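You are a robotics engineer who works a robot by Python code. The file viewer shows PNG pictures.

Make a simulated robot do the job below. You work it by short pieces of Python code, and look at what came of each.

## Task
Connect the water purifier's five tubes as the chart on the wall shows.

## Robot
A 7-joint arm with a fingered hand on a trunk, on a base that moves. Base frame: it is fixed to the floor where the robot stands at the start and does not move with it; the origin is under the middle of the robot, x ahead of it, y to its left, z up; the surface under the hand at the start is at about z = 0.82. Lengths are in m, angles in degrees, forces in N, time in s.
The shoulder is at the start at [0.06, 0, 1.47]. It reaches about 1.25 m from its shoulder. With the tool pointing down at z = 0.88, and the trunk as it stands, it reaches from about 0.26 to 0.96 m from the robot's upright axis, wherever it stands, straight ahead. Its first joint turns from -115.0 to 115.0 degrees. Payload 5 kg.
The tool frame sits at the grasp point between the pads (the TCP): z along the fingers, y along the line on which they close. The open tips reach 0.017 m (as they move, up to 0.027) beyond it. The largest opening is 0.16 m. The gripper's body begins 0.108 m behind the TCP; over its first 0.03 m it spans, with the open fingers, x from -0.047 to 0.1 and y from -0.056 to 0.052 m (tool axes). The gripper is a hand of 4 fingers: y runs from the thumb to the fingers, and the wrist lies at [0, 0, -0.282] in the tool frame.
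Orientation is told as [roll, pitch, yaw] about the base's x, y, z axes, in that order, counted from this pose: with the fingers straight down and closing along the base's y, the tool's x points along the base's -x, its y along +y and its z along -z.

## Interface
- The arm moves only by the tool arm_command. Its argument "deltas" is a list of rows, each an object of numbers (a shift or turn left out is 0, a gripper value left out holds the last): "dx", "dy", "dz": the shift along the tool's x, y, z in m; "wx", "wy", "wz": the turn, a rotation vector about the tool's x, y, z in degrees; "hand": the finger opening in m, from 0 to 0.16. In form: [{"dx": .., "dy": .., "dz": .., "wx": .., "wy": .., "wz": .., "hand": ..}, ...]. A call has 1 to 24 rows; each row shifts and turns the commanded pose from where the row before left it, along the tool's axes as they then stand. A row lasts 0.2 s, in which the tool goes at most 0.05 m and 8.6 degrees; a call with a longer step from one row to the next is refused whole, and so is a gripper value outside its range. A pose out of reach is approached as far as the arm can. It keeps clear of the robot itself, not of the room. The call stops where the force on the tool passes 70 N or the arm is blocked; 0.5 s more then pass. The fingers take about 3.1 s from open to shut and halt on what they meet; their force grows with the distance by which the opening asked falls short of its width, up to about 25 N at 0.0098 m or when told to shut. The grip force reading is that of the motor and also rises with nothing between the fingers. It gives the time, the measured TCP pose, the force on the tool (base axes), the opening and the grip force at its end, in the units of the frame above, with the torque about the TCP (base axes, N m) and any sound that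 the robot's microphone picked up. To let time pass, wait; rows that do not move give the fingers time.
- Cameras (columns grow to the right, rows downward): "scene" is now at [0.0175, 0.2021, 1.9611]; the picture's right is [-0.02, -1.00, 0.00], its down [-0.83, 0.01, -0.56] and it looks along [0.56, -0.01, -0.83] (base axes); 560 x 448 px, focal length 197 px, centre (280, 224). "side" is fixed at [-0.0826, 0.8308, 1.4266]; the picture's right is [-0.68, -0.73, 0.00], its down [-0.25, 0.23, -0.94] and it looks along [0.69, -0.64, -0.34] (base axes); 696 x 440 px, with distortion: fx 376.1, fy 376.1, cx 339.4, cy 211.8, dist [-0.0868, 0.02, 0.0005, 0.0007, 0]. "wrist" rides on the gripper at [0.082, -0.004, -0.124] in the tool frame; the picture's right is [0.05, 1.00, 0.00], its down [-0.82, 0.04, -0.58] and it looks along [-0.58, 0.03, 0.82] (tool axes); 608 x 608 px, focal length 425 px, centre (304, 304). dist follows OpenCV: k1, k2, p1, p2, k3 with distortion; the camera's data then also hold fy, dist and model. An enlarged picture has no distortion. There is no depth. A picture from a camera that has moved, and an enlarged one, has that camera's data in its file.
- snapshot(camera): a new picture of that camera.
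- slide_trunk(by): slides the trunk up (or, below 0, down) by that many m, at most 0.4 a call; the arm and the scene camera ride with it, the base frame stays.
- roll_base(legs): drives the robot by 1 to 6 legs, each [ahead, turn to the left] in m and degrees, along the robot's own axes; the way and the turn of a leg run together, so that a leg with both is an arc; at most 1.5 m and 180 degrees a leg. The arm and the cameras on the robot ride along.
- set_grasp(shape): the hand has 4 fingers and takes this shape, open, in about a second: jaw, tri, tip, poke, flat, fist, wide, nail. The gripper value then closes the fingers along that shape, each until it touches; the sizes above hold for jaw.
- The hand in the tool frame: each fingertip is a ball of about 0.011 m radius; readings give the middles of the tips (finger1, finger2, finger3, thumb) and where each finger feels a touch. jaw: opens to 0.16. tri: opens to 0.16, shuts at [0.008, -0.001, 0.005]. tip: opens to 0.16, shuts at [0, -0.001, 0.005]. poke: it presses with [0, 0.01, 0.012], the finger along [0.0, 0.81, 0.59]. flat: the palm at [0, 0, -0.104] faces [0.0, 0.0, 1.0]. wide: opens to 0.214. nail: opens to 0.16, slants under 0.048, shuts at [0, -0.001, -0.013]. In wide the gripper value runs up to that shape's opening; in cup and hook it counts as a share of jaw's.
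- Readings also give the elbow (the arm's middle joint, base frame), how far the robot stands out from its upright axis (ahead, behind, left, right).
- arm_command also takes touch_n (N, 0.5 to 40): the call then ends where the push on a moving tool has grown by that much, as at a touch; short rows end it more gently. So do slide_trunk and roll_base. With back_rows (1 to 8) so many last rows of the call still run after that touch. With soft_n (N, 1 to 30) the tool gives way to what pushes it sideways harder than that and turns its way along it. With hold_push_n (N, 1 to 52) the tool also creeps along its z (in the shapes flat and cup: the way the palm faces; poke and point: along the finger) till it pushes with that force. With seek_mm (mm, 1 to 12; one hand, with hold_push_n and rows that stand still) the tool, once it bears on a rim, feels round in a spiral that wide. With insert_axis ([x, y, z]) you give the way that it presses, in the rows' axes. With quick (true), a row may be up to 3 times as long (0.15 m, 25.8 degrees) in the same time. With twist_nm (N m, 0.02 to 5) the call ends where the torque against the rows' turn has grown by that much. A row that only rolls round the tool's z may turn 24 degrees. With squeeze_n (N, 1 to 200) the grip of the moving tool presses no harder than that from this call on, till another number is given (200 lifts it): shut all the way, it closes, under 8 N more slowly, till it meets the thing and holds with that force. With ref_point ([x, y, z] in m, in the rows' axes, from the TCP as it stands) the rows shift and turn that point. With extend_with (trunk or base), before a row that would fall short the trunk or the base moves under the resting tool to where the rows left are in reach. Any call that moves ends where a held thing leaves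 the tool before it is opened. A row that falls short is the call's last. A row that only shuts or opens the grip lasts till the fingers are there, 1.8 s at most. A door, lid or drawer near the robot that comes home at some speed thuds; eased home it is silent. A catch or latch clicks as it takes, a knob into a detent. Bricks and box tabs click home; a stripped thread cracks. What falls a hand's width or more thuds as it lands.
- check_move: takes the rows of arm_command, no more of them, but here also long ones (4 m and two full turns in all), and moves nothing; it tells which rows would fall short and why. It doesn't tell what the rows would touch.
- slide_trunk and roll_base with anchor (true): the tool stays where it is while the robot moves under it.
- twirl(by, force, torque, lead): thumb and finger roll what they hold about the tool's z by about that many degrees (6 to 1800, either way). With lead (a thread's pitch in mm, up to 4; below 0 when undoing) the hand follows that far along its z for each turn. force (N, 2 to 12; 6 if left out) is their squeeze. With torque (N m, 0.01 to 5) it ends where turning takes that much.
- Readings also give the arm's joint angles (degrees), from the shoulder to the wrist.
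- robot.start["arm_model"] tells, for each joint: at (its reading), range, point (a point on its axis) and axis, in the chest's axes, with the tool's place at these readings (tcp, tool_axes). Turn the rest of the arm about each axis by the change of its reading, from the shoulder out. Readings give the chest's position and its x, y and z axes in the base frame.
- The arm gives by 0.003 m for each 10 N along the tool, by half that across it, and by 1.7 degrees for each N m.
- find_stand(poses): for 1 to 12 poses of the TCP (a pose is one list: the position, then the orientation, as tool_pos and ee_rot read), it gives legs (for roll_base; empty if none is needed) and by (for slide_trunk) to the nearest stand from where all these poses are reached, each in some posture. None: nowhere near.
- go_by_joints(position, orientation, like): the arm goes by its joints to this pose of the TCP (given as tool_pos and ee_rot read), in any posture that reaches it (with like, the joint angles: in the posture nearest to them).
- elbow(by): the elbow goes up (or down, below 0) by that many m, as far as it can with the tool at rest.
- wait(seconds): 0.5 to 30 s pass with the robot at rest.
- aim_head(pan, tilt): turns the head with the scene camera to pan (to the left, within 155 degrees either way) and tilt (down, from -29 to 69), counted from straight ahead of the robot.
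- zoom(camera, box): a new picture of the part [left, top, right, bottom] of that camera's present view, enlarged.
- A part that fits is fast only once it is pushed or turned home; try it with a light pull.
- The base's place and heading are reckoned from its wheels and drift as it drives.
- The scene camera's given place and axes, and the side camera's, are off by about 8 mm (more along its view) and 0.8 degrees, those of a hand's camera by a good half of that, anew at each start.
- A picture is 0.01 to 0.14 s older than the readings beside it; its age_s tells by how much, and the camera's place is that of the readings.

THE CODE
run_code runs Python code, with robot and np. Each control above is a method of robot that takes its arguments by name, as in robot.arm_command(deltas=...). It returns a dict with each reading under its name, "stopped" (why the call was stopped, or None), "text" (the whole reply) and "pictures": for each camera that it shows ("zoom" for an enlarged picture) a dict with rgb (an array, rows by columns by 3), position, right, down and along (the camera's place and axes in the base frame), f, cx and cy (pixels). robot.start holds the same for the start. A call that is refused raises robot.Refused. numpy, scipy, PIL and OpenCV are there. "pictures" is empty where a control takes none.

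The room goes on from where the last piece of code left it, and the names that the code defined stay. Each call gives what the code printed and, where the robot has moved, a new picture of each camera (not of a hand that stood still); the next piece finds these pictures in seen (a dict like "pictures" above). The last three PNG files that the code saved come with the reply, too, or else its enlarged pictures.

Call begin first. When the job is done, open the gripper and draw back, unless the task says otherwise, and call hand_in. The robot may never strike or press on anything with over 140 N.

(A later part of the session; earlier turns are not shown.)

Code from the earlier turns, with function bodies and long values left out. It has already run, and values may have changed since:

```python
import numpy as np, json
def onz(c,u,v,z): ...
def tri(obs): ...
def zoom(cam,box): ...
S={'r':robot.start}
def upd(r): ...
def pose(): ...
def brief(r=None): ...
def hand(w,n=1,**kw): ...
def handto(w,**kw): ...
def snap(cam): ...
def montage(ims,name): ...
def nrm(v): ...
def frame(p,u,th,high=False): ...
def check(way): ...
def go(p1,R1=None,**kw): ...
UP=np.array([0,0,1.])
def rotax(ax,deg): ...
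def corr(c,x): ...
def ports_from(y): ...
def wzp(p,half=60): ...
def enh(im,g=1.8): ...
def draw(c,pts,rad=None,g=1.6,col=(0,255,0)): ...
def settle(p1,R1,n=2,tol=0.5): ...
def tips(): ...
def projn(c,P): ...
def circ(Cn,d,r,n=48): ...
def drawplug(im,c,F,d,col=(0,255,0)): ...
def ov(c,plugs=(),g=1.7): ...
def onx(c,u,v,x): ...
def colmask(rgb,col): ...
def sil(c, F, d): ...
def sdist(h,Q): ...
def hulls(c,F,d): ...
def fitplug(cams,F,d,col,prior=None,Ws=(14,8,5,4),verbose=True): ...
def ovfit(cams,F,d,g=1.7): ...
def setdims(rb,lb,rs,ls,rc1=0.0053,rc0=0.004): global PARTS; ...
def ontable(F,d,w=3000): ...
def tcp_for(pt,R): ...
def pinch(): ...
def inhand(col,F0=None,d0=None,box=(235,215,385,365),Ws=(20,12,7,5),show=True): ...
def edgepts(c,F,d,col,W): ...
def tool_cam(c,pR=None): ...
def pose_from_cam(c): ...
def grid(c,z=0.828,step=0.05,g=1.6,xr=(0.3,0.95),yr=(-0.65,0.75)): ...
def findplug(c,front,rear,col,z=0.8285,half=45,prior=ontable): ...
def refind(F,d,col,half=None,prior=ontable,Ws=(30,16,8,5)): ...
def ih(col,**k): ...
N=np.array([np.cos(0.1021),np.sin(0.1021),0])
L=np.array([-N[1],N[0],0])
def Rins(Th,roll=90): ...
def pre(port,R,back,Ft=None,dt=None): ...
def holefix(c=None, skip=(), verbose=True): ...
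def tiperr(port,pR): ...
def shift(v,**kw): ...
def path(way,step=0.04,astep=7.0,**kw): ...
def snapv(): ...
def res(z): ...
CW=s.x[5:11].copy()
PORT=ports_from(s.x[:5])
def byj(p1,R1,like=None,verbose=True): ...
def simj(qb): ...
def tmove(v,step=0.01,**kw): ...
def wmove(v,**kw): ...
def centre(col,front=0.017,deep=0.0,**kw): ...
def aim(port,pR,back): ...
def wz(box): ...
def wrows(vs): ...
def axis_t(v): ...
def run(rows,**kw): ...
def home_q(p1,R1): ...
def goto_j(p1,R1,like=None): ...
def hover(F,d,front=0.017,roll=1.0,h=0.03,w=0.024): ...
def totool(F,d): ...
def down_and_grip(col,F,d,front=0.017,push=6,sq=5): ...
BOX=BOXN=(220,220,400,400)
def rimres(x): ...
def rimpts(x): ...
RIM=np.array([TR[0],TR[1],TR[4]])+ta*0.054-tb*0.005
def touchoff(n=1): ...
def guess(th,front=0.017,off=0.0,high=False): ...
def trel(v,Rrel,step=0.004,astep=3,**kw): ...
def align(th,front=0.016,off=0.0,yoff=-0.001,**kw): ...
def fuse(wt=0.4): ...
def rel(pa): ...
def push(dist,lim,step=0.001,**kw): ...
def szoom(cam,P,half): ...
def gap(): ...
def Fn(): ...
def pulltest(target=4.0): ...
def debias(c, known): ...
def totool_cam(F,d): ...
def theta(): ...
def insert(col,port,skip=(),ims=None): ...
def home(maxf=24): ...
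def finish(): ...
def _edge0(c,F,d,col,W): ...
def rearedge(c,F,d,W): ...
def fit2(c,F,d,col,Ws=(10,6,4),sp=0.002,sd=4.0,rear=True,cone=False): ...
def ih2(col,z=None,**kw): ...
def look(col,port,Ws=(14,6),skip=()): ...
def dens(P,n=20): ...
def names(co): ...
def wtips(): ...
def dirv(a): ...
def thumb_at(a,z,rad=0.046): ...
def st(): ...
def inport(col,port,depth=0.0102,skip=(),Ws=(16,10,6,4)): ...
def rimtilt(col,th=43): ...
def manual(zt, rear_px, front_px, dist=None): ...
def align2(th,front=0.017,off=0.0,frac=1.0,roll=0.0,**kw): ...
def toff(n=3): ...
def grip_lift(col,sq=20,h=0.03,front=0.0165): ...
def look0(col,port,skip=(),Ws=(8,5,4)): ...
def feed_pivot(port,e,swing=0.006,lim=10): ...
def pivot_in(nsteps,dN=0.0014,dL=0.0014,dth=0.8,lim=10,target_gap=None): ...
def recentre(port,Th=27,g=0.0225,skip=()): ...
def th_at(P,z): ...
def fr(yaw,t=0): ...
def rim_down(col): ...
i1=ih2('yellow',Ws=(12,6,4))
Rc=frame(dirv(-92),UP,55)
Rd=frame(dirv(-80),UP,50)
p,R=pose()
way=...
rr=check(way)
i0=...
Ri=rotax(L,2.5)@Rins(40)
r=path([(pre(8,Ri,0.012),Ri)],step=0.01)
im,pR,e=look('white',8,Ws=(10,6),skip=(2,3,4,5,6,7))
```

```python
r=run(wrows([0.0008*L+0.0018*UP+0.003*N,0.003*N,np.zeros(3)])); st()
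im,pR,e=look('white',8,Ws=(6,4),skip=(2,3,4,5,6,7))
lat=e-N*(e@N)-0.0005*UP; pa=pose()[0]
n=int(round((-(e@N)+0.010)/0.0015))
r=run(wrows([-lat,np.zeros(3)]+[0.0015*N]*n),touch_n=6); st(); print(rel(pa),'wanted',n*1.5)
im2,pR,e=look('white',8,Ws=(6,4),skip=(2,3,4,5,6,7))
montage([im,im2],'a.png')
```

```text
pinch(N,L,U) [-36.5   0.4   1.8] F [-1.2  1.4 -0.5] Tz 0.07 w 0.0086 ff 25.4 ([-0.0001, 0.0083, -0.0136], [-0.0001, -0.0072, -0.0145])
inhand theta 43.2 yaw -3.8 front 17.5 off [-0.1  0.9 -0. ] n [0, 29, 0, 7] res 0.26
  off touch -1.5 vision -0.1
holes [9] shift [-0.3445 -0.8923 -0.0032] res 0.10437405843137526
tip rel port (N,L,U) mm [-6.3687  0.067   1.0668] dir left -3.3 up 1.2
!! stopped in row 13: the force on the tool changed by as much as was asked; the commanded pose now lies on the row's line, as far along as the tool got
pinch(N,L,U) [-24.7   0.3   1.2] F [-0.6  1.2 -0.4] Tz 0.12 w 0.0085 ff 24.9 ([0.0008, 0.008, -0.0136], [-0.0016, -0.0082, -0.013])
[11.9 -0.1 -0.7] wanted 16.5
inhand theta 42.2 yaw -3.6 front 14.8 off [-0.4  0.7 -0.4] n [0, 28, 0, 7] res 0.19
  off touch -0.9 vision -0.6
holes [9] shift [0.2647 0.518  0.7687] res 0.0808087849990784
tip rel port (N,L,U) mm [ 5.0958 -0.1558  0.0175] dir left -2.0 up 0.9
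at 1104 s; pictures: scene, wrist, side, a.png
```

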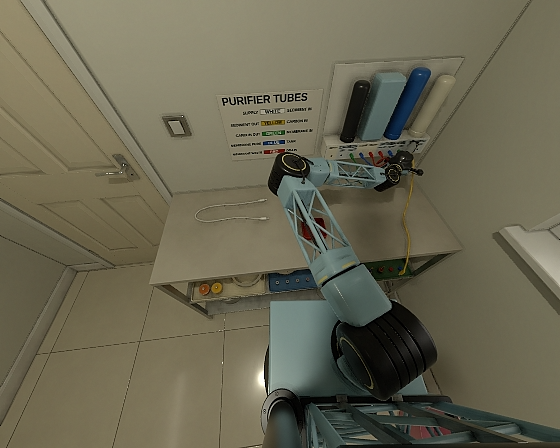

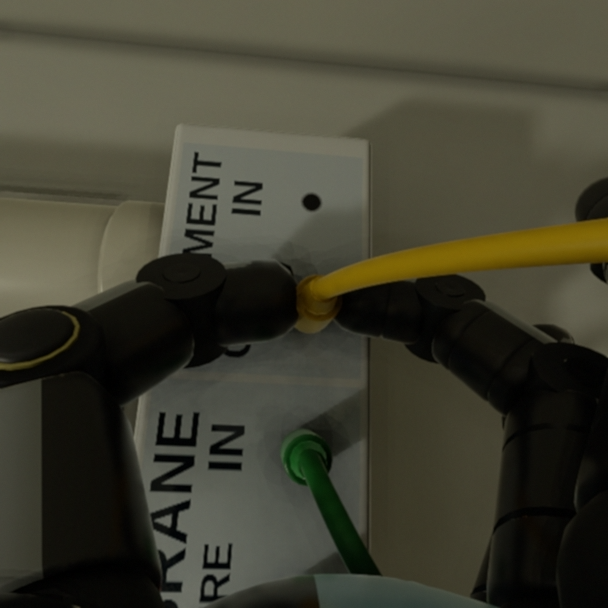

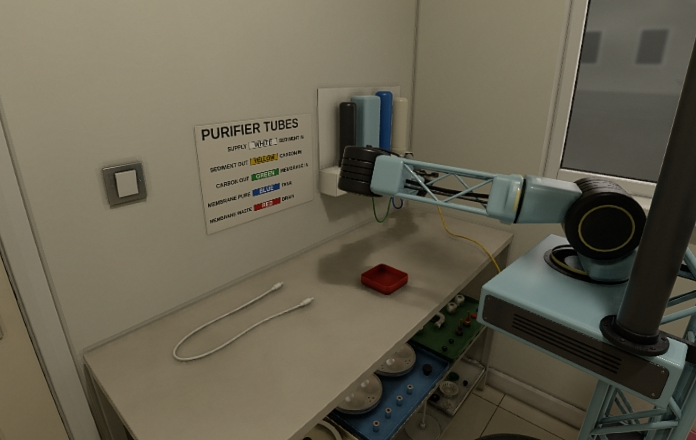

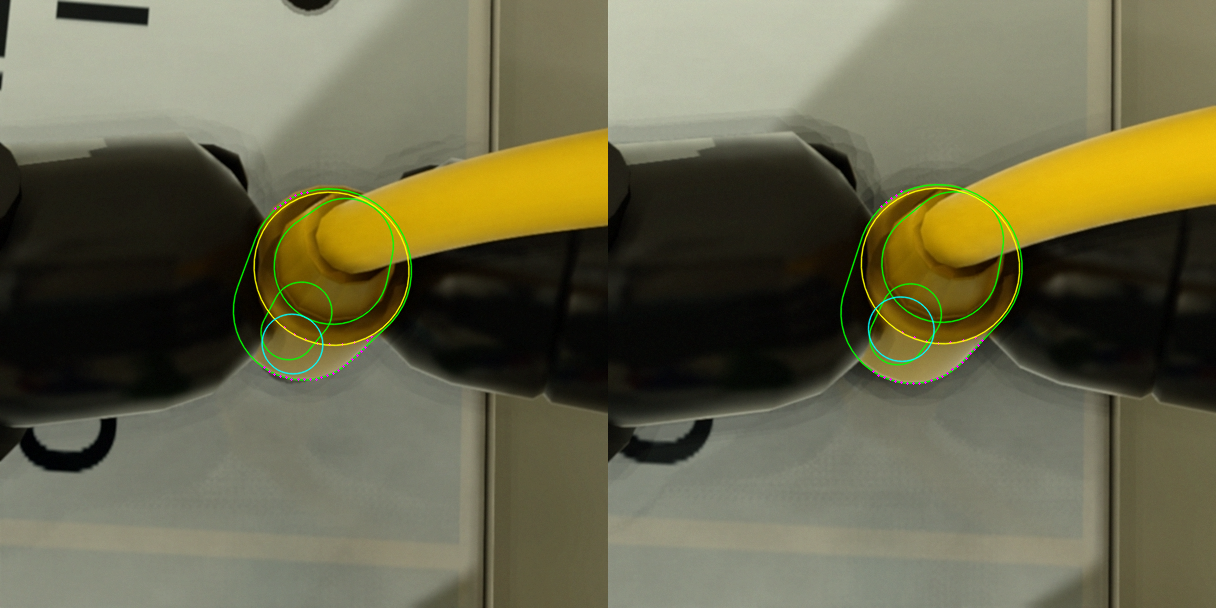

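```python
import inspect
st()
```

```text
pinch(N,L,U) [-24.7   0.3   1.2] F [-0.6  1.2 -0.4] Tz 0.12 w 0.0085 ff 24.9 ([0.0008, 0.008, -0.0136], [-0.0016, -0.0082, -0.013])
at 1104 s; pictures: none, as the robot has not moved
```

```python
got=home(maxf=27); print(got); st()
```

```text
moved [ 0.1 -0.   0.1] F(N,L,U) [-3.2  0.9 -1.1] w 0.0086 ff 24.9
   pinch-face 24.6
moved [ 2.3 -0.3 -1.2] F(N,L,U) [-5.5  1.2 -0.5] w 0.0086 ff 24.7
   pinch-face 22.3
moved [0.3 0.3 1. ] F(N,L,U) [-7.1  1.8  0.2] w 0.0086 ff 25.0
   pinch-face 22.0
moved [ 0.5 -0.1 -1. ] F(N,L,U) [-8.2  1.  -1.4] w 0.0087 ff 24.9
   pinch-face 21.5
moved [1.1 0.4 1. ] F(N,L,U) [-10.9   1.3  -0.3] w 0.0084 ff 24.8
   pinch-face 20.3
moved [ 1.3 -0.7 -0.1] F(N,L,U) [-13.    1.4  -1.1] w 0.0088 ff 25.2
   pinch-face 19.0
moved [ 2.   0.5 -0.5] F(N,L,U) [-16.    0.   -1.1] w 0.0093 ff 24.6
   pinch-face 17.0
!! heard: snap
moved [1.9 0.8 1.4] F(N,L,U) [-13.3  -0.5  -1.1] w 0.0092 ff 25.3
   pinch-face 15.1
True
pinch(N,L,U) [-15.1   1.1   1.9] F [-13.3  -0.5  -1.1] Tz 0.38 w 0.0092 ff 25.3 ([0.0004, 0.0079, -0.0133], [-0.0005, -0.0073, -0.0132])
at 1111 s; pictures: scene, wrist, side
```

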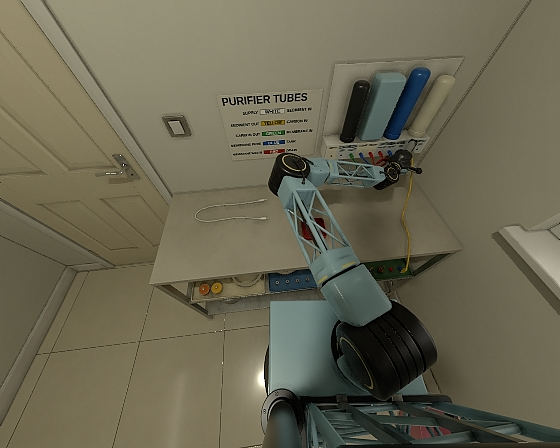

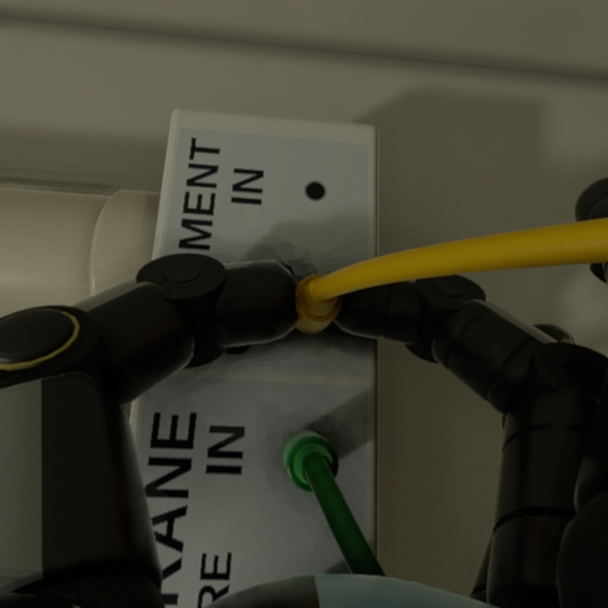

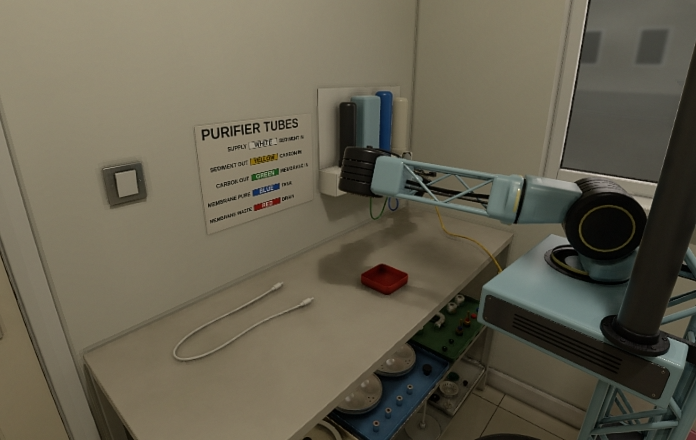

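```python
r=push(0.001,6); st()
pulltest(target=2.5); st()
r=handto(0.030); tips(); st()
```

```text
moved [ 0.5 -0.2  0.1] F(N,L,U) [-15.1  -1.1  -1.5] w 0.0093 ff 25.5
pinch(N,L,U) [-14.6   1.    2. ] F [-15.1  -1.1  -1.5] Tz 0.43 w 0.0093 ff 25.5 ([0.0, 0.0084, -0.0128], [-0.0014, -0.0063, -0.0129])
pull 5.1 N, pinch-face 16.8
pinch(N,L,U) [-16.7   0.6   0.9] F [ 2.  -0.7 -0.2] Tz 0.11 w 0.007 ff 24.5 ([0.0005, 0.0089, -0.0122], [0.0002, -0.0074, -0.012])
w 0.0317 ff 0.0 F [-0.4, -0.9, 0.8] tips [0.0008, 0.0267, -0.0123] [-0.0001, -0.0285, -0.014] touch None stop None None
pinch(N,L,U) [-17.8   0.    0.1] F [-0.5 -0.9  0.8] Tz 0.14 w 0.0317 ff 0.0 None
at 1119 s; pictures: scene, wrist, side
```

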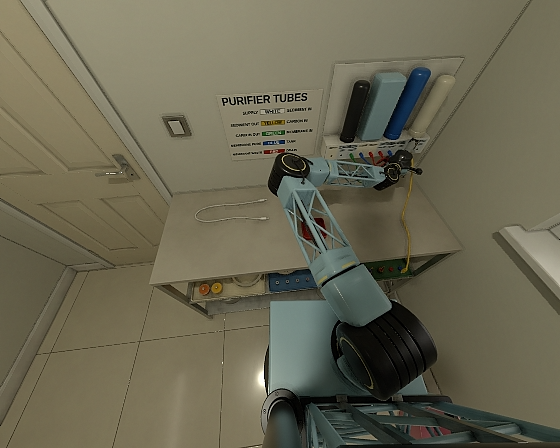

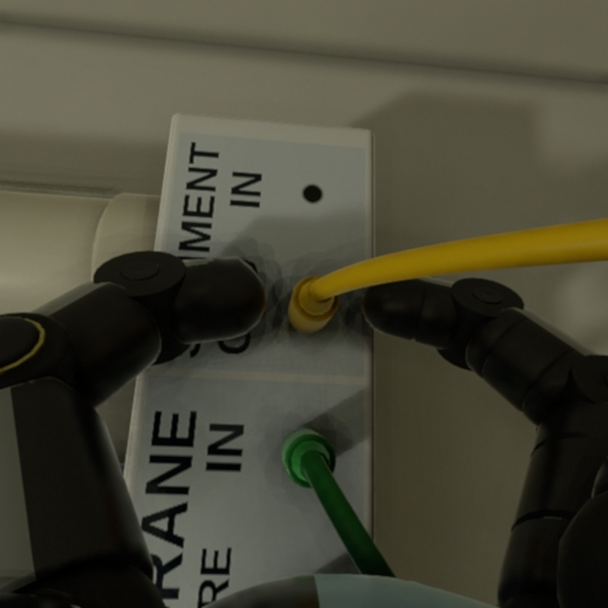

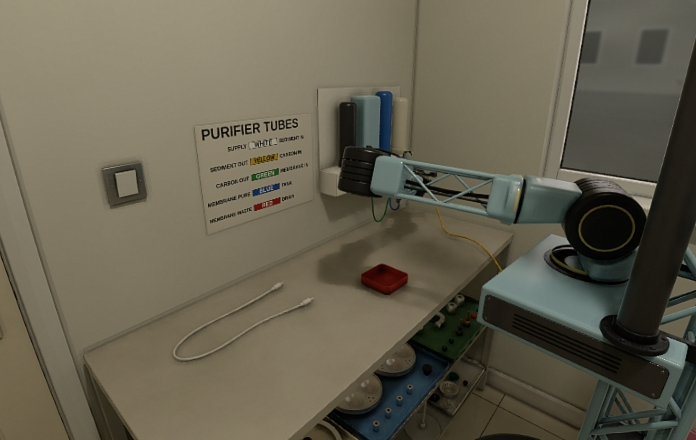

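```python
r=wmove(-0.014*N+0.018*L); brief(r)
r=wmove(-0.06*N+0.025*L+0.02*UP); brief(r)
r=wmove(-0.12*N+0.05*L+0.05*UP); brief(r)
```

```text
t 1120.2 pos [0.8543, -0.4243, 1.046] rot [-88.4, 2.2, 46.1] F [0.7, -1.8, -1.7] T [-0.01, 0.0, 0.04] w 0.0317 ff 0.0 stop None
   q [-27.4, 85.2, -72.8, 106.6, 21.9, -37.7, -120.1] elbow [0.5224, 0.1946, 1.1957]
t 1122.5 pos [0.7922, -0.4065, 1.065] rot [-88.4, 2.4, 46.0] F [0.2, -0.8, -0.5] T [0.02, -0.01, 0.0] w 0.0317 ff 0.0 stop None
   q [-30.9, 82.2, -72.6, 116.9, 19.4, -43.6, -118.6] elbow [0.5057, 0.2229, 1.2216]
t 1125.9 pos [0.6671, -0.3675, 1.1149] rot [-88.4, 2.4, 46.0] F [0.7, 0.1, 0.0] T [0.02, -0.01, -0.03] w 0.0317 ff 0.0 stop None
   q [-37.4, 74.4, -75.8, 135.9, 12.6, -54.5, -117.0] elbow [0.4703, 0.2612, 1.2873]
at 1126 s; pictures: scene, wrist, side
```

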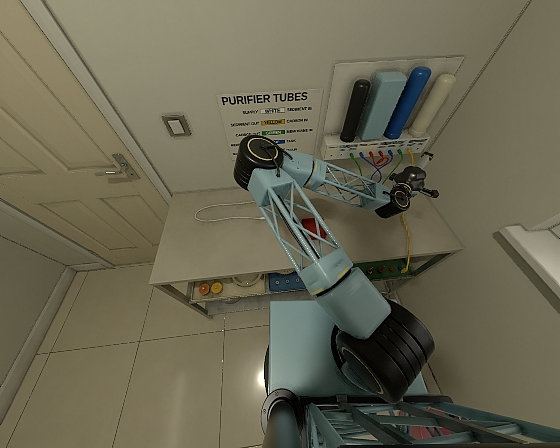

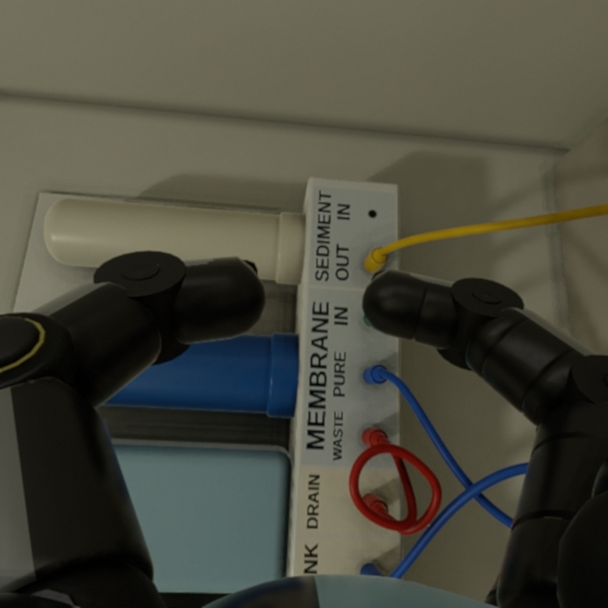

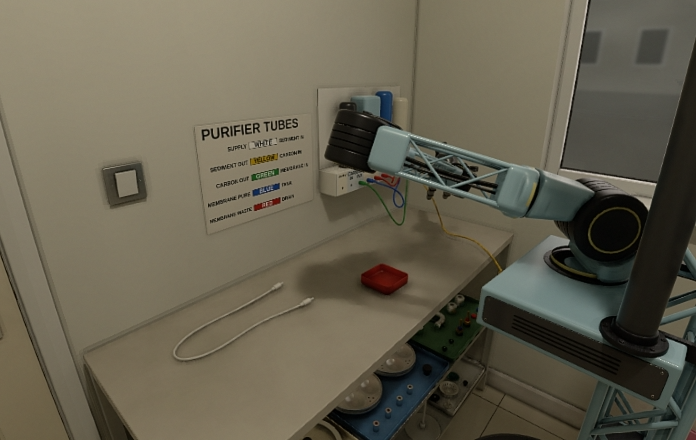

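```python
a=zoom('scene',[370,190,460,290]); b=zoom('side',[430,200,540,300])
montage([a['rgb'],b['rgb']],'a.png')
```

```text
at 1126 s; pictures: a.png
```

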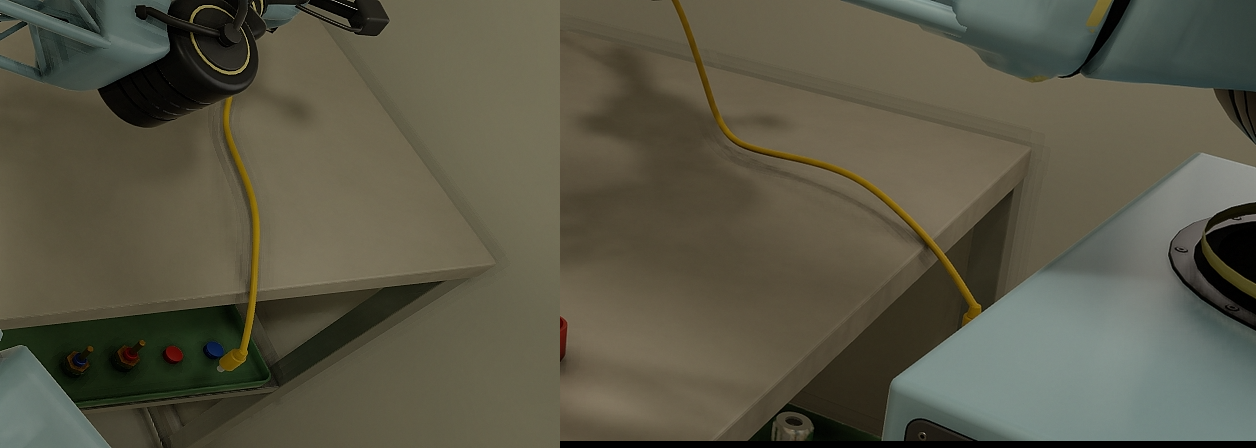

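```python
pa=tri([(a,249,300),(b,930-560,252)]); print('edge',pa)
pb=tri([(a,240,356),(b,972-560,312)]); print('plug rear',pb)
R1=fr(0,0); p1=np.array([0.47,-0.35,1.02])
q,e=home_q(p1,R1); print(q.round(0),e); simj(q)
```

```text
edge (array([ 0.413 , -0.3988,  0.8123]), array([0.0156, 0.0156]))
plug rear (array([ 0.3662, -0.3884,  0.7788]), array([0.0166, 0.0166]))
[  40.   19.    0.  120.   -0.   41. -130.] 0.00016594824030635974
tcp range [ 0.47   -0.4632  0.8473] [ 0.6672 -0.35    1.1152]
at 1126 s; pictures: none, as the robot has not moved
```

```python
p1=np.array([0.52,-0.30,1.16]); q,e=home_q(p1,R1); print(q.round(0),e); simj(q)
goto_j(p1,R1)
r=go([0.48,-0.38,0.98],R1); brief(r)
```

```text
[  33.   11.    0.  111.   -0.   58. -123.] 0.00016988988784070222
tcp range [ 0.52   -0.4469  0.8854] [ 0.6672 -0.3     1.16  ]
q [  33.   11.    0.  111.   -0.   58. -123.] 0.0
tcp range [ 0.52   -0.4469  0.8854] [ 0.6672 -0.3     1.16  ]
t 1133.5 pos [0.5189, -0.2991, 1.1585] rot [-0.2, -0.3, 0.1] F [-0.6, 0.6, -0.2] T [-0.01, -0.02, 0.0] w 0.0317 ff 0.1 stop None
   q [31.3, 10.5, -2.0, 111.4, 0.4, 58.0, -123.6] elbow [0.1735, -0.0696, 1.6494]
t 1134.9 pos [0.481, -0.3797, 0.9801] rot [0.5, 0.1, 0.0] F [-0.3, 0.3, -0.4] T [-0.01, -0.03, 0.02] w 0.0317 ff 0.1 stop None
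   q [39.4, 25.1, -3.2, 116.9, 2.4, 38.6, -134.2] elbow [0.2498, -0.1632, 1.5987]
at 1135 s; pictures: scene, wrist, side
```

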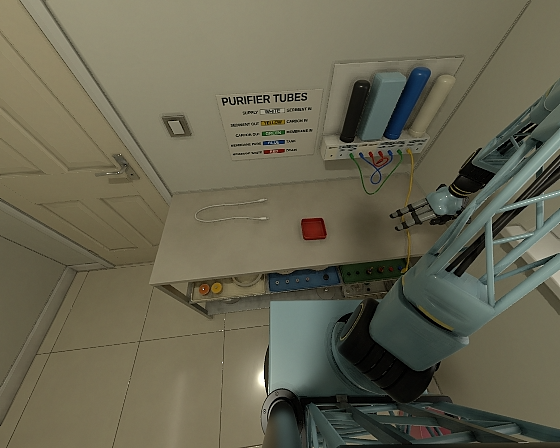

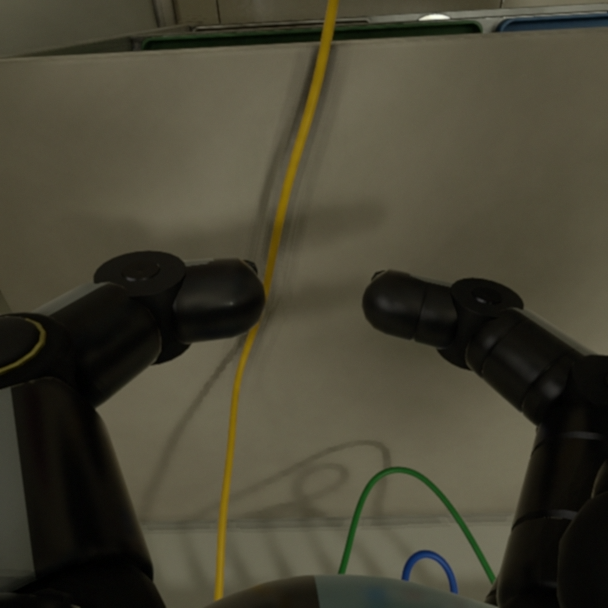

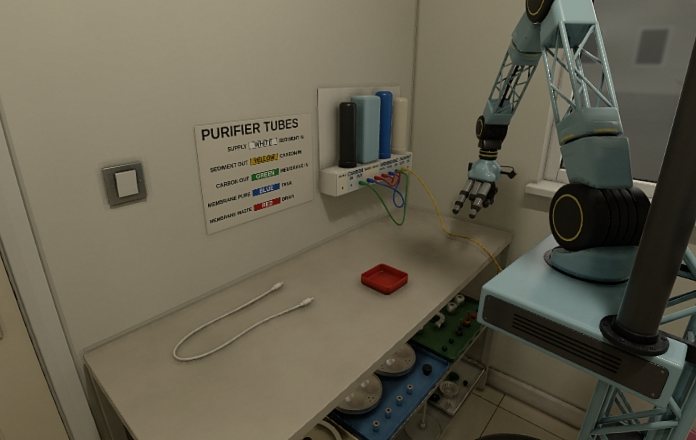

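```python
r=go([0.42,-0.35,0.96],R1); c1=corr(snap('wrist'),CW)
r=go([0.42,-0.44,0.96],R1); c2=corr(snap('wrist'),CW)
def ymask(c):
    im=c['rgb'].astype(float); return (im[...,0]>70)&(im[...,2]<0.35*im[...,0])&(im[...,1]>0.6*im[...,0])&(im[...,1]<0.9*im[...,0])
def tubecurve(c,m,vs):
    out=[]
    for v in vs:
        xs=np.where(m[v])[0]
        if len(xs)>3 and xs.max()-xs.min()<45: out.append((xs.mean(),v))
    return np.array(out)
k1=tubecurve(c1,ymask(c1),range(0,608,15)); k2=tubecurve(c2,ymask(c2),range(0,608,1))
for u,v in k1:
    best=min(((tri([(c1,u,v),(c2,*w)])) for w in k2[np.abs(k2[:,1]-v)<40]),key=lambda t:t[1][0],default=None)
    if best is not None and best[1][0]<0.0006: print(int(u),int(v),best[0].round(4))
montage([c1['rgb'],c2['rgb']],'a.png')
```

```text
295 45 [ 0.3643 -0.366   0.7587]
294 60 [ 0.3716 -0.3659  0.7725]
290 75 [ 0.3779 -0.3674  0.7933]
287 90 [ 0.385  -0.3687  0.8   ]
283 105 [ 0.3923 -0.3706  0.8071]
280 120 [ 0.4002 -0.3719  0.813 ]
275 150 [ 0.4152 -0.374   0.8217]
272 165 [ 0.4229 -0.3756  0.8268]
268 180 [ 0.4304 -0.3773  0.8317]
265 195 [ 0.4391 -0.3789  0.8342]
261 210 [ 0.4473 -0.3809  0.8386]
257 225 [ 0.4564 -0.3832  0.8413]
253 240 [ 0.4655 -0.3859  0.8437]
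248 255 [ 0.475  -0.3885  0.8465]
231 345 [ 0.553  -0.4032  0.8455]
228 360 [ 0.5703 -0.4062  0.8437]
226 375 [ 0.5898 -0.4096  0.8403]
222 390 [ 0.6126 -0.4148  0.8358]
216 405 [ 0.6292 -0.4201  0.8382]
211 420 [ 0.6432 -0.4245  0.8428]
207 435 [ 0.6515 -0.4271  0.8525]
203 450 [ 0.658  -0.4284  0.8631]
201 465 [ 0.6643 -0.4289  0.8735]
199 480 [ 0.6703 -0.4285  0.8836]
197 495 [ 0.6762 -0.4286  0.8935]
195 510 [ 0.6803 -0.4283  0.9035]
193 525 [ 0.6844 -0.4281  0.9136]
191 540 [ 0.6899 -0.4285  0.9227]
188 555 [ 0.6953 -0.429   0.9315]
186 570 [ 0.7021 -0.4293  0.9394]
at 1137 s; pictures: scene, wrist, side, a.png
```

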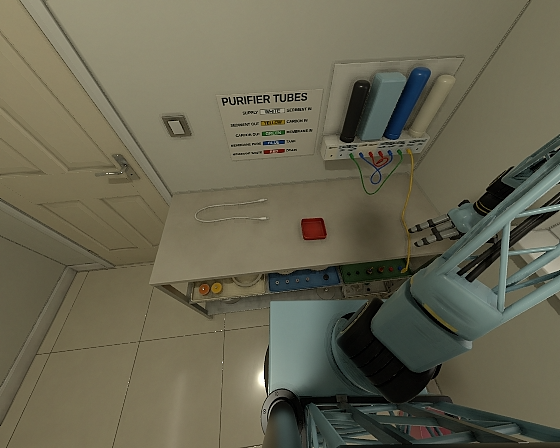

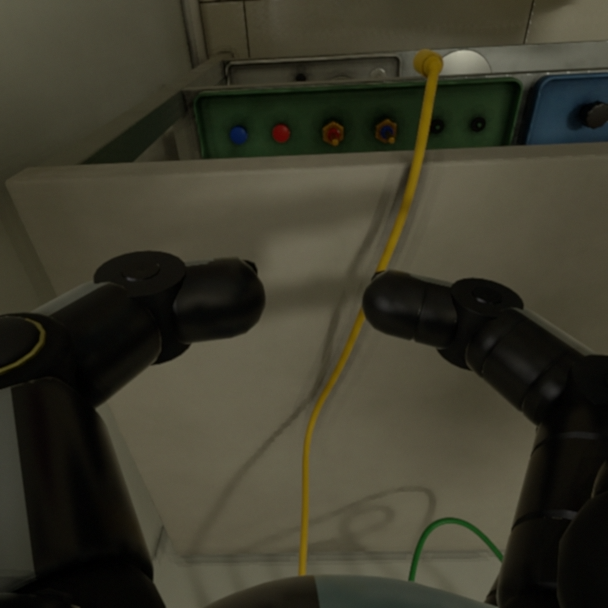

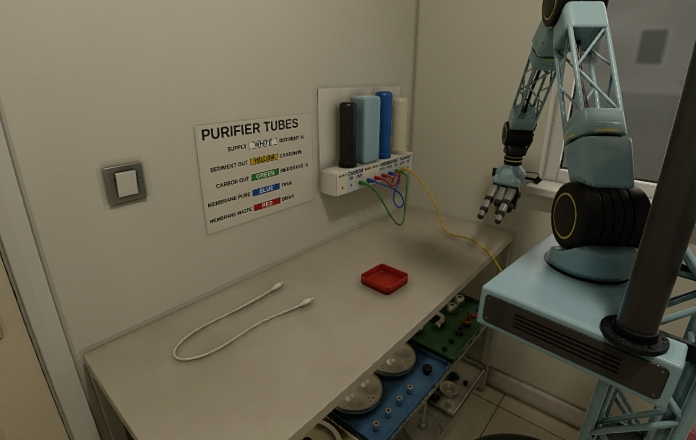

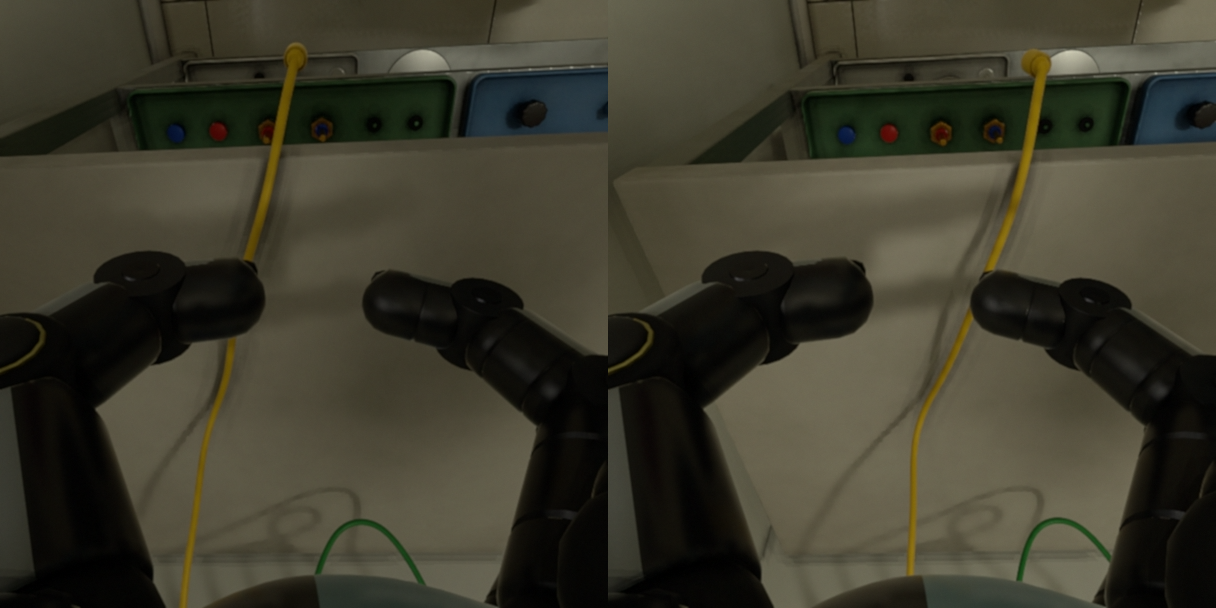

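```python
print(onz(c1,300,143,0.8205),onz(c1,240,147,0.8205))
pB=dirv(-12); Rg=rotax(pB,6)@frame(pB,UP,0)
handto(0.022)
gp=np.array([0.425,-0.376,0.832])
path([(tcp_for(gp+[0,0,0.06],Rg),Rg),(tcp_for(gp+[0,0,0.014],Rg),Rg)])
r=wmove([0,0,-0.016],step=0.002,touch_n=2.5); tips(); print(pinch())
```

```text
[ 0.4104 -0.3593  0.8205] [ 0.415  -0.3957  0.8205]
STOPPED stopped in row 8: the force on the tool changed by as much as was asked; the commanded pos
w 0.0217 ff 0.0 F [-0.3, 0.6, 1.3] tips [-0.0001, 0.0214, -0.011] [0.0001, -0.0243, -0.0137] touch [None, None, None, [-0.0047, -0.0247, -0.0011]] stop stopped in row 8: the force on the tool changed by as much as was asked; the commanded pose now lies on the row's line, as far along as the tool got None
[ 0.4235 -0.3782  0.8323]
at 1141 s; pictures: scene, wrist, side
```

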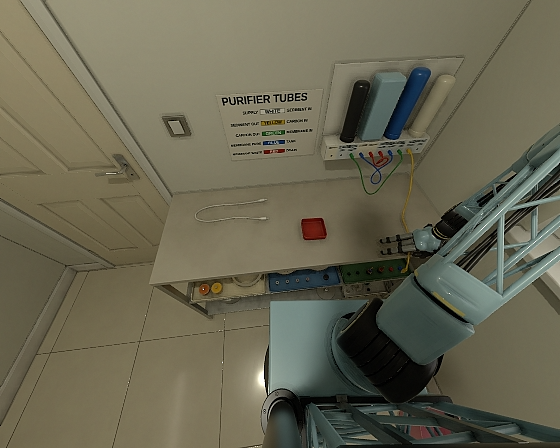

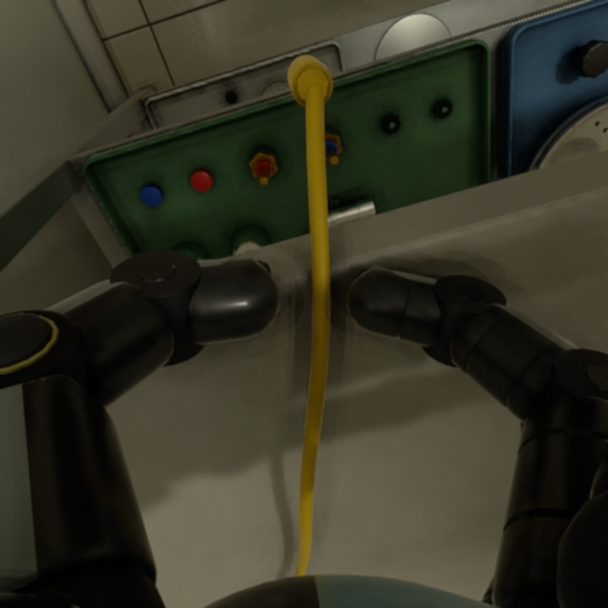

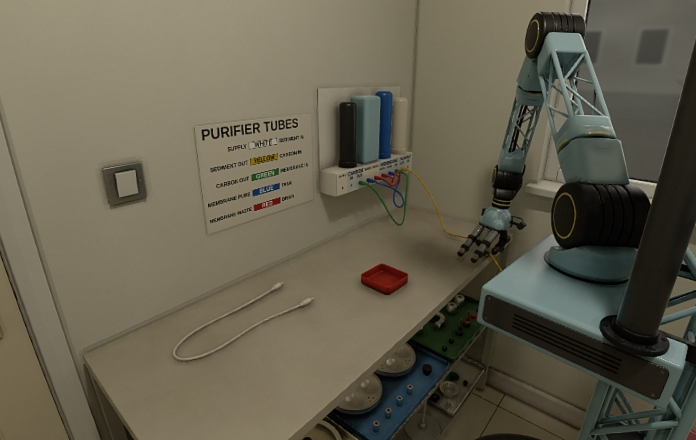

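```python
r=hand(0.0,squeeze_n=8,hold_push_n=3); tips(); print(pinch())
r=wmove([0,0,0.03],step=0.008); tips()
r=wmove([0,0,0.09],step=0.015); tips(); print(pinch())
```

```text
w 0.0002 ff 7.9 F [0.0, -0.3, 2.5] tips [0.0002, 0.0076, -0.0099] [-0.0001, -0.0137, -0.0125] touch [None, None, None, [-0.0017, -0.0147, 0.0]] stop None None
[ 0.4244 -0.3783  0.8332]
w 0.0002 ff 3.5 F [0.7, -0.7, 0.1] tips [0.0002, 0.0076, -0.0099] [-0.0001, -0.0137, -0.0125] touch None stop None None
w 0.0002 ff 3.5 F [-0.3, 0.3, -0.8] tips [0.0002, 0.0076, -0.0099] [-0.0001, -0.0137, -0.0125] touch None stop None None
[ 0.4249 -0.3769  0.9529]
at 1147 s; pictures: scene, wrist, side
```

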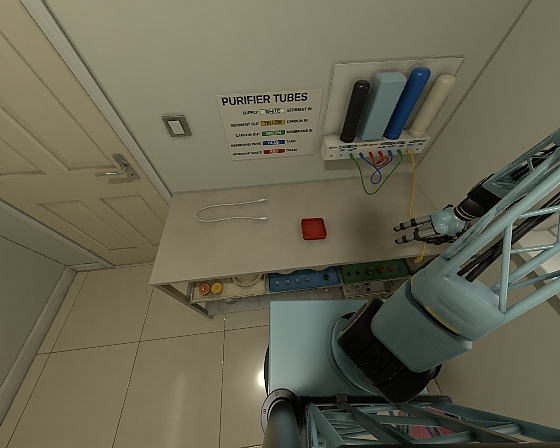

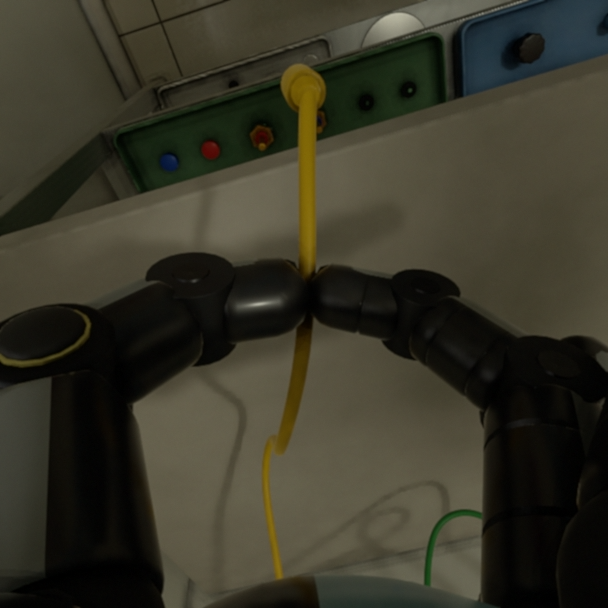

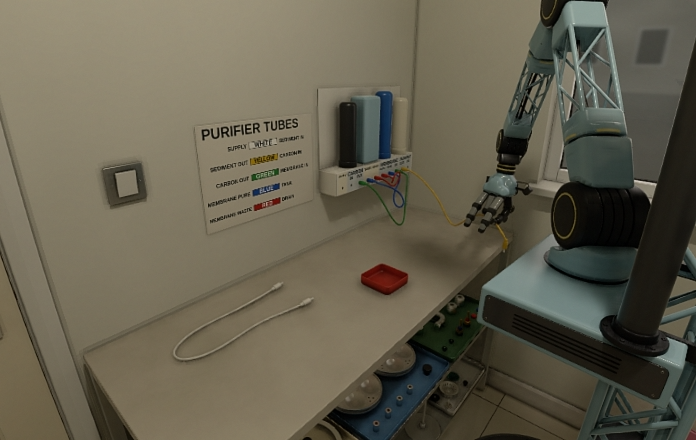

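```python
def Ry(y,roll=6):
    pB=dirv(y); return rotax(pB,roll)@frame(pB,UP,0)
way=[(tcp_for([0.45,-0.32,0.955],Ry(-40)),Ry(-40)),(tcp_for([0.49,-0.24,0.955],Ry(-75)),Ry(-75)),(tcp_for([0.54,-0.19,0.95],Ry(-105)),Ry(-105))]
r=path(way,step=0.015,astep=4); brief(r)
```

```text
t 1152.5 pos [0.5423, -0.1907, 0.9371] rot [6.3, 0.1, -104.9] F [0.2, -0.5, 0.2] T [0.03, 0.02, -0.03] w 0.0002 ff 3.2 stop None
   q [1.5, 24.9, -23.7, 129.3, 27.5, 23.8, -32.8] elbow [0.3053, -0.0251, 1.6025]
at 1153 s; pictures: scene, wrist, side
```

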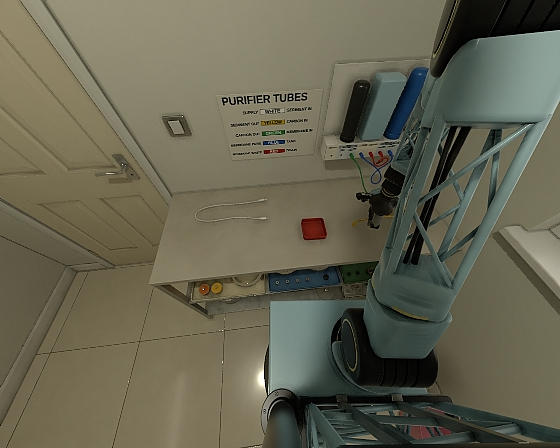

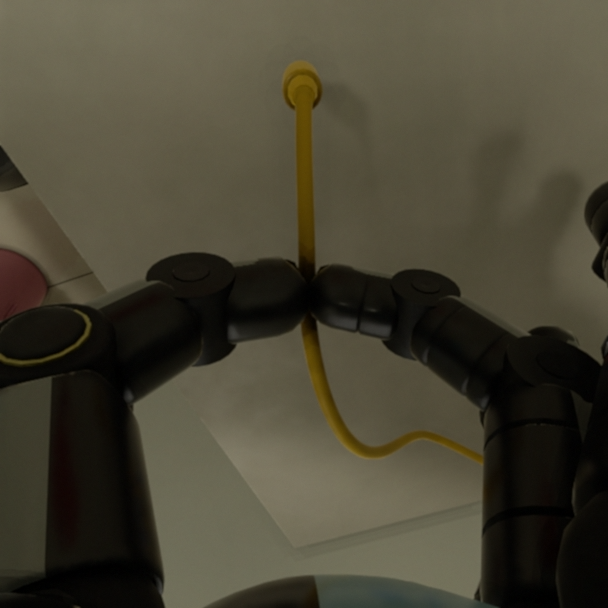

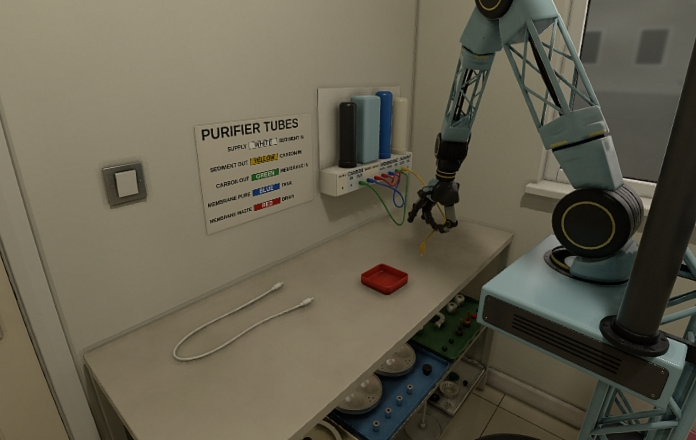

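```python
Rg=Ry(-112); b_=dirv(-112); p0=pinch()
way=[(tcp_for(p0+[0,0,-0.02],Rg),Rg),(tcp_for(p0+[0,0,-0.07]+0.04*b_,Rg),Rg),(tcp_for(np.array([p0[0],p0[1],0.842])+0.06*b_,Rg),Rg)]
r=path(way,step=0.008,astep=4); brief(r); print(pinch())
```

```text
t 1159.2 pos [0.5199, -0.2473, 0.8293] rot [6.0, -0.4, -112.1] F [-0.1, -0.4, 0.5] T [0.0, 0.03, 0.03] w 0.0002 ff 3.7 stop None
   q [18.9, 36.5, -11.0, 128.7, 35.9, 11.4, -40.4] elbow [0.3694, -0.1163, 1.54]
[ 0.5178 -0.2463  0.8421]
at 1159 s; pictures: scene, wrist, side
```

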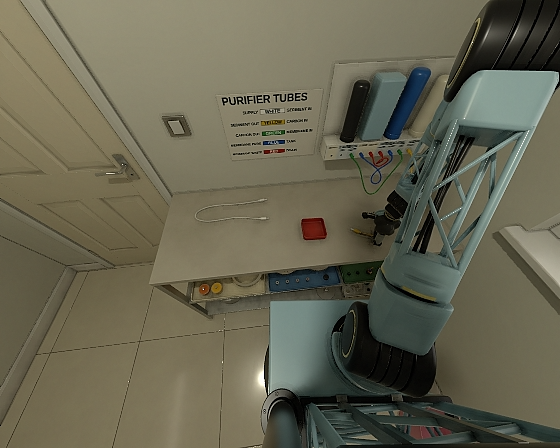

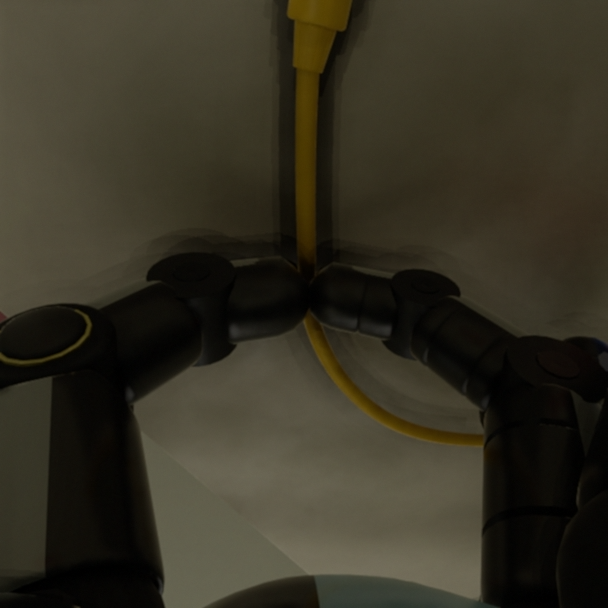

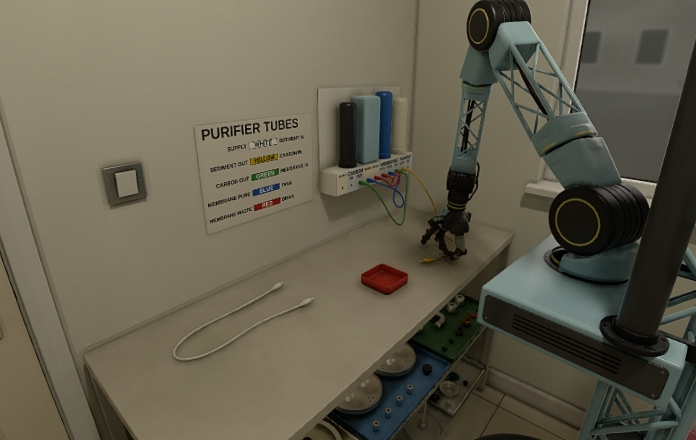

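```python
r=wmove([0,0,-0.006],step=0.003); r=handto(0.024); r=wmove([0,0,0.12],step=0.02)
R1=fr(62,0); p1=np.array([0.56,-0.15,0.95])
q,e=home_q(p1,R1); print(q.round(0),e); simj(q)
goto_j(p1,R1)
```

```text
[  18.   24.    1.  124.   -1.   31. -168.] 0.0002557915783371358
tcp range [ 0.519  -0.2462  0.94  ] [ 0.56 -0.15  0.95]
q [  18.   24.    1.  124.   -1.   31. -168.] 0.0
tcp range [ 0.519  -0.2462  0.94  ] [ 0.56 -0.15  0.95]
t 1168.5 pos [0.5594, -0.1505, 0.9499] rot [0.0, -0.2, 61.7] F [0.9, -0.3, 0.5] T [0.01, -0.03, -0.01] w 0.0244 ff 0.1 stop None
   q [19.9, 24.3, 3.5, 124.4, -2.3, 31.4, -166.4] elbow [0.2922, -0.0805, 1.6015]
at 1168 s; pictures: scene, wrist, side
```

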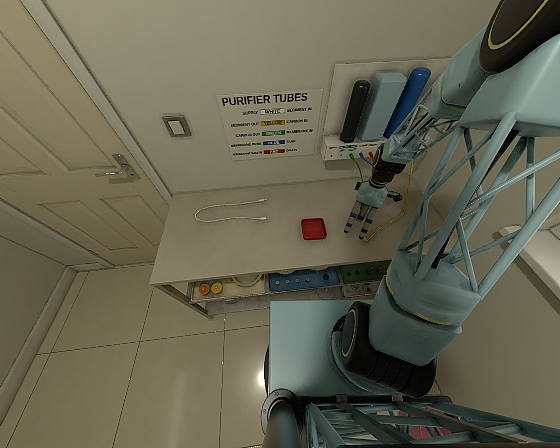

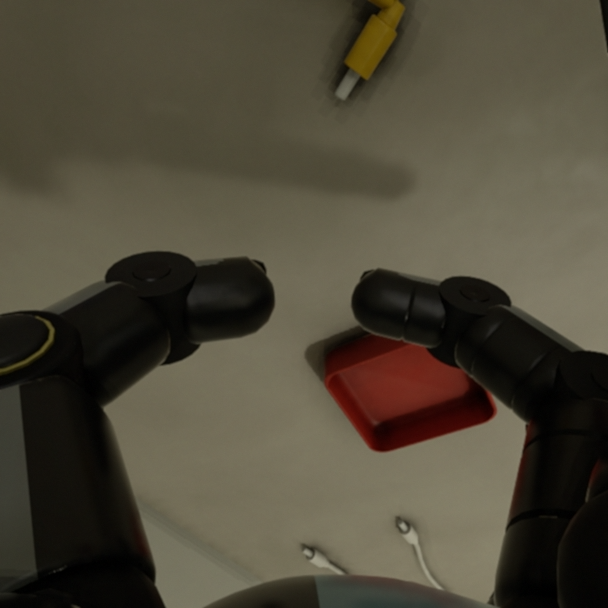

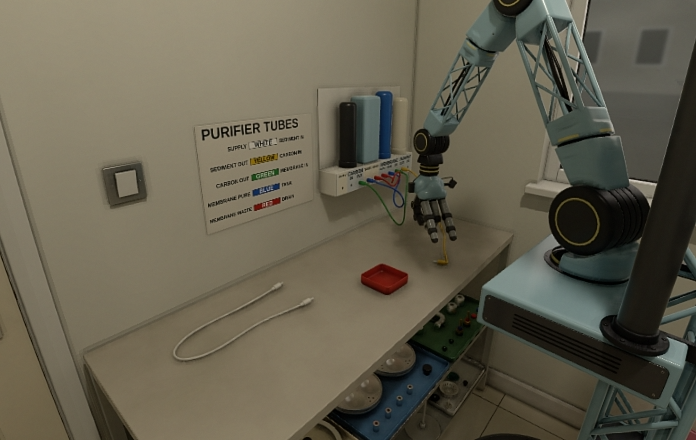

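```python
c=corr(seen['wrist'],CW); F=onz(c,354,72,0.8285); B=onz(c,381,22,0.8285); d=nrm(F-B); print(F,d,np.degrees(np.arctan2(d[1],d[0])))
R1=fr(36,0); r=go(np.array([F[0],F[1],0.93])-0.07*d,R1); brief(r)
```

```text
[ 0.519  -0.1872  0.8285] [0.8033 0.5955 0.    ] 36.55112337344597
t 1169.8 pos [0.4641, -0.2308, 0.9312] rot [-0.2, -0.2, 36.2] F [-0.3, -0.1, 0.8] T [0.01, 0.02, -0.01] w 0.0244 ff 0.0 stop None
   q [32.0, 22.2, 2.6, 132.6, -2.0, 25.1, -154.0] elbow [0.2548, -0.1206, 1.6113]
at 1170 s; pictures: scene, wrist, side
```

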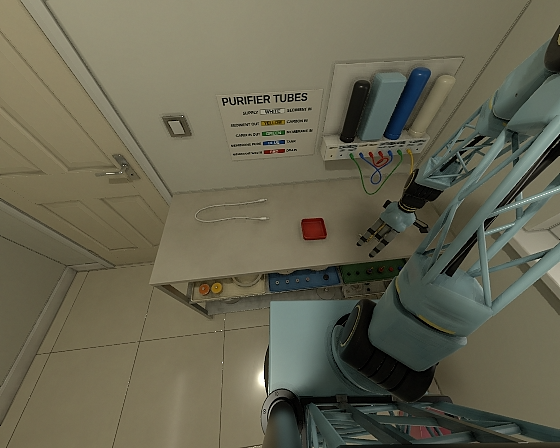

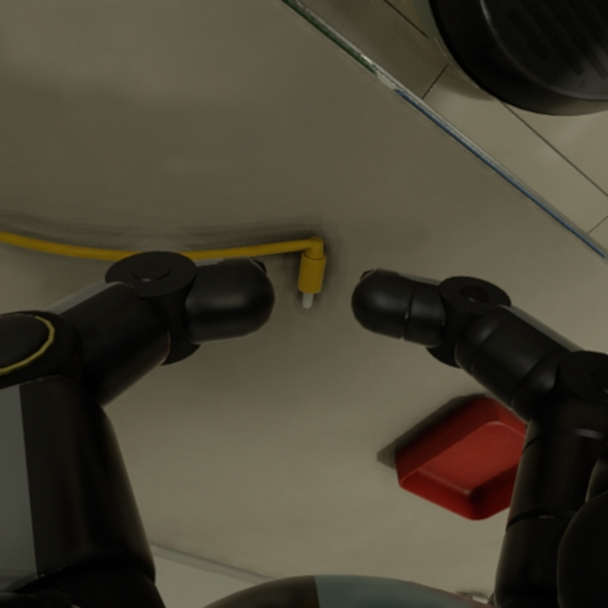

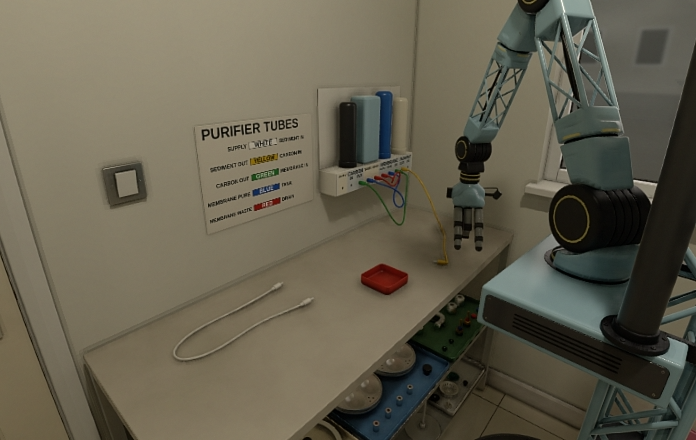

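```python
c=corr(seen['wrist'],CW)
F,d,im=findplug(c,(310,289),(314,258),'yellow'); print(F,d,np.degrees(np.arctan2(d[1],d[0])))
Rg=hover(F,d,front=0.0145,roll=0.3,h=0.025)
F,d,im2=refind(F,d,'yellow'); print(F,d)
montage([im,im2],'a.png')
```

```text
fit [ 0.5175 -0.1861  0.8272] [ 0.8392  0.541  -0.0556] n [120] med 0.14
[ 0.5175 -0.1861  0.8272] [ 0.8392  0.541  -0.0556] 32.80559658150467
fit [ 0.5175 -0.187   0.8279] [ 0.8424  0.538  -0.0305] n [99] med 0.14
[ 0.5175 -0.187   0.8279] [ 0.8424  0.538  -0.0305]
at 1171 s; pictures: scene, wrist, side, a.png
```

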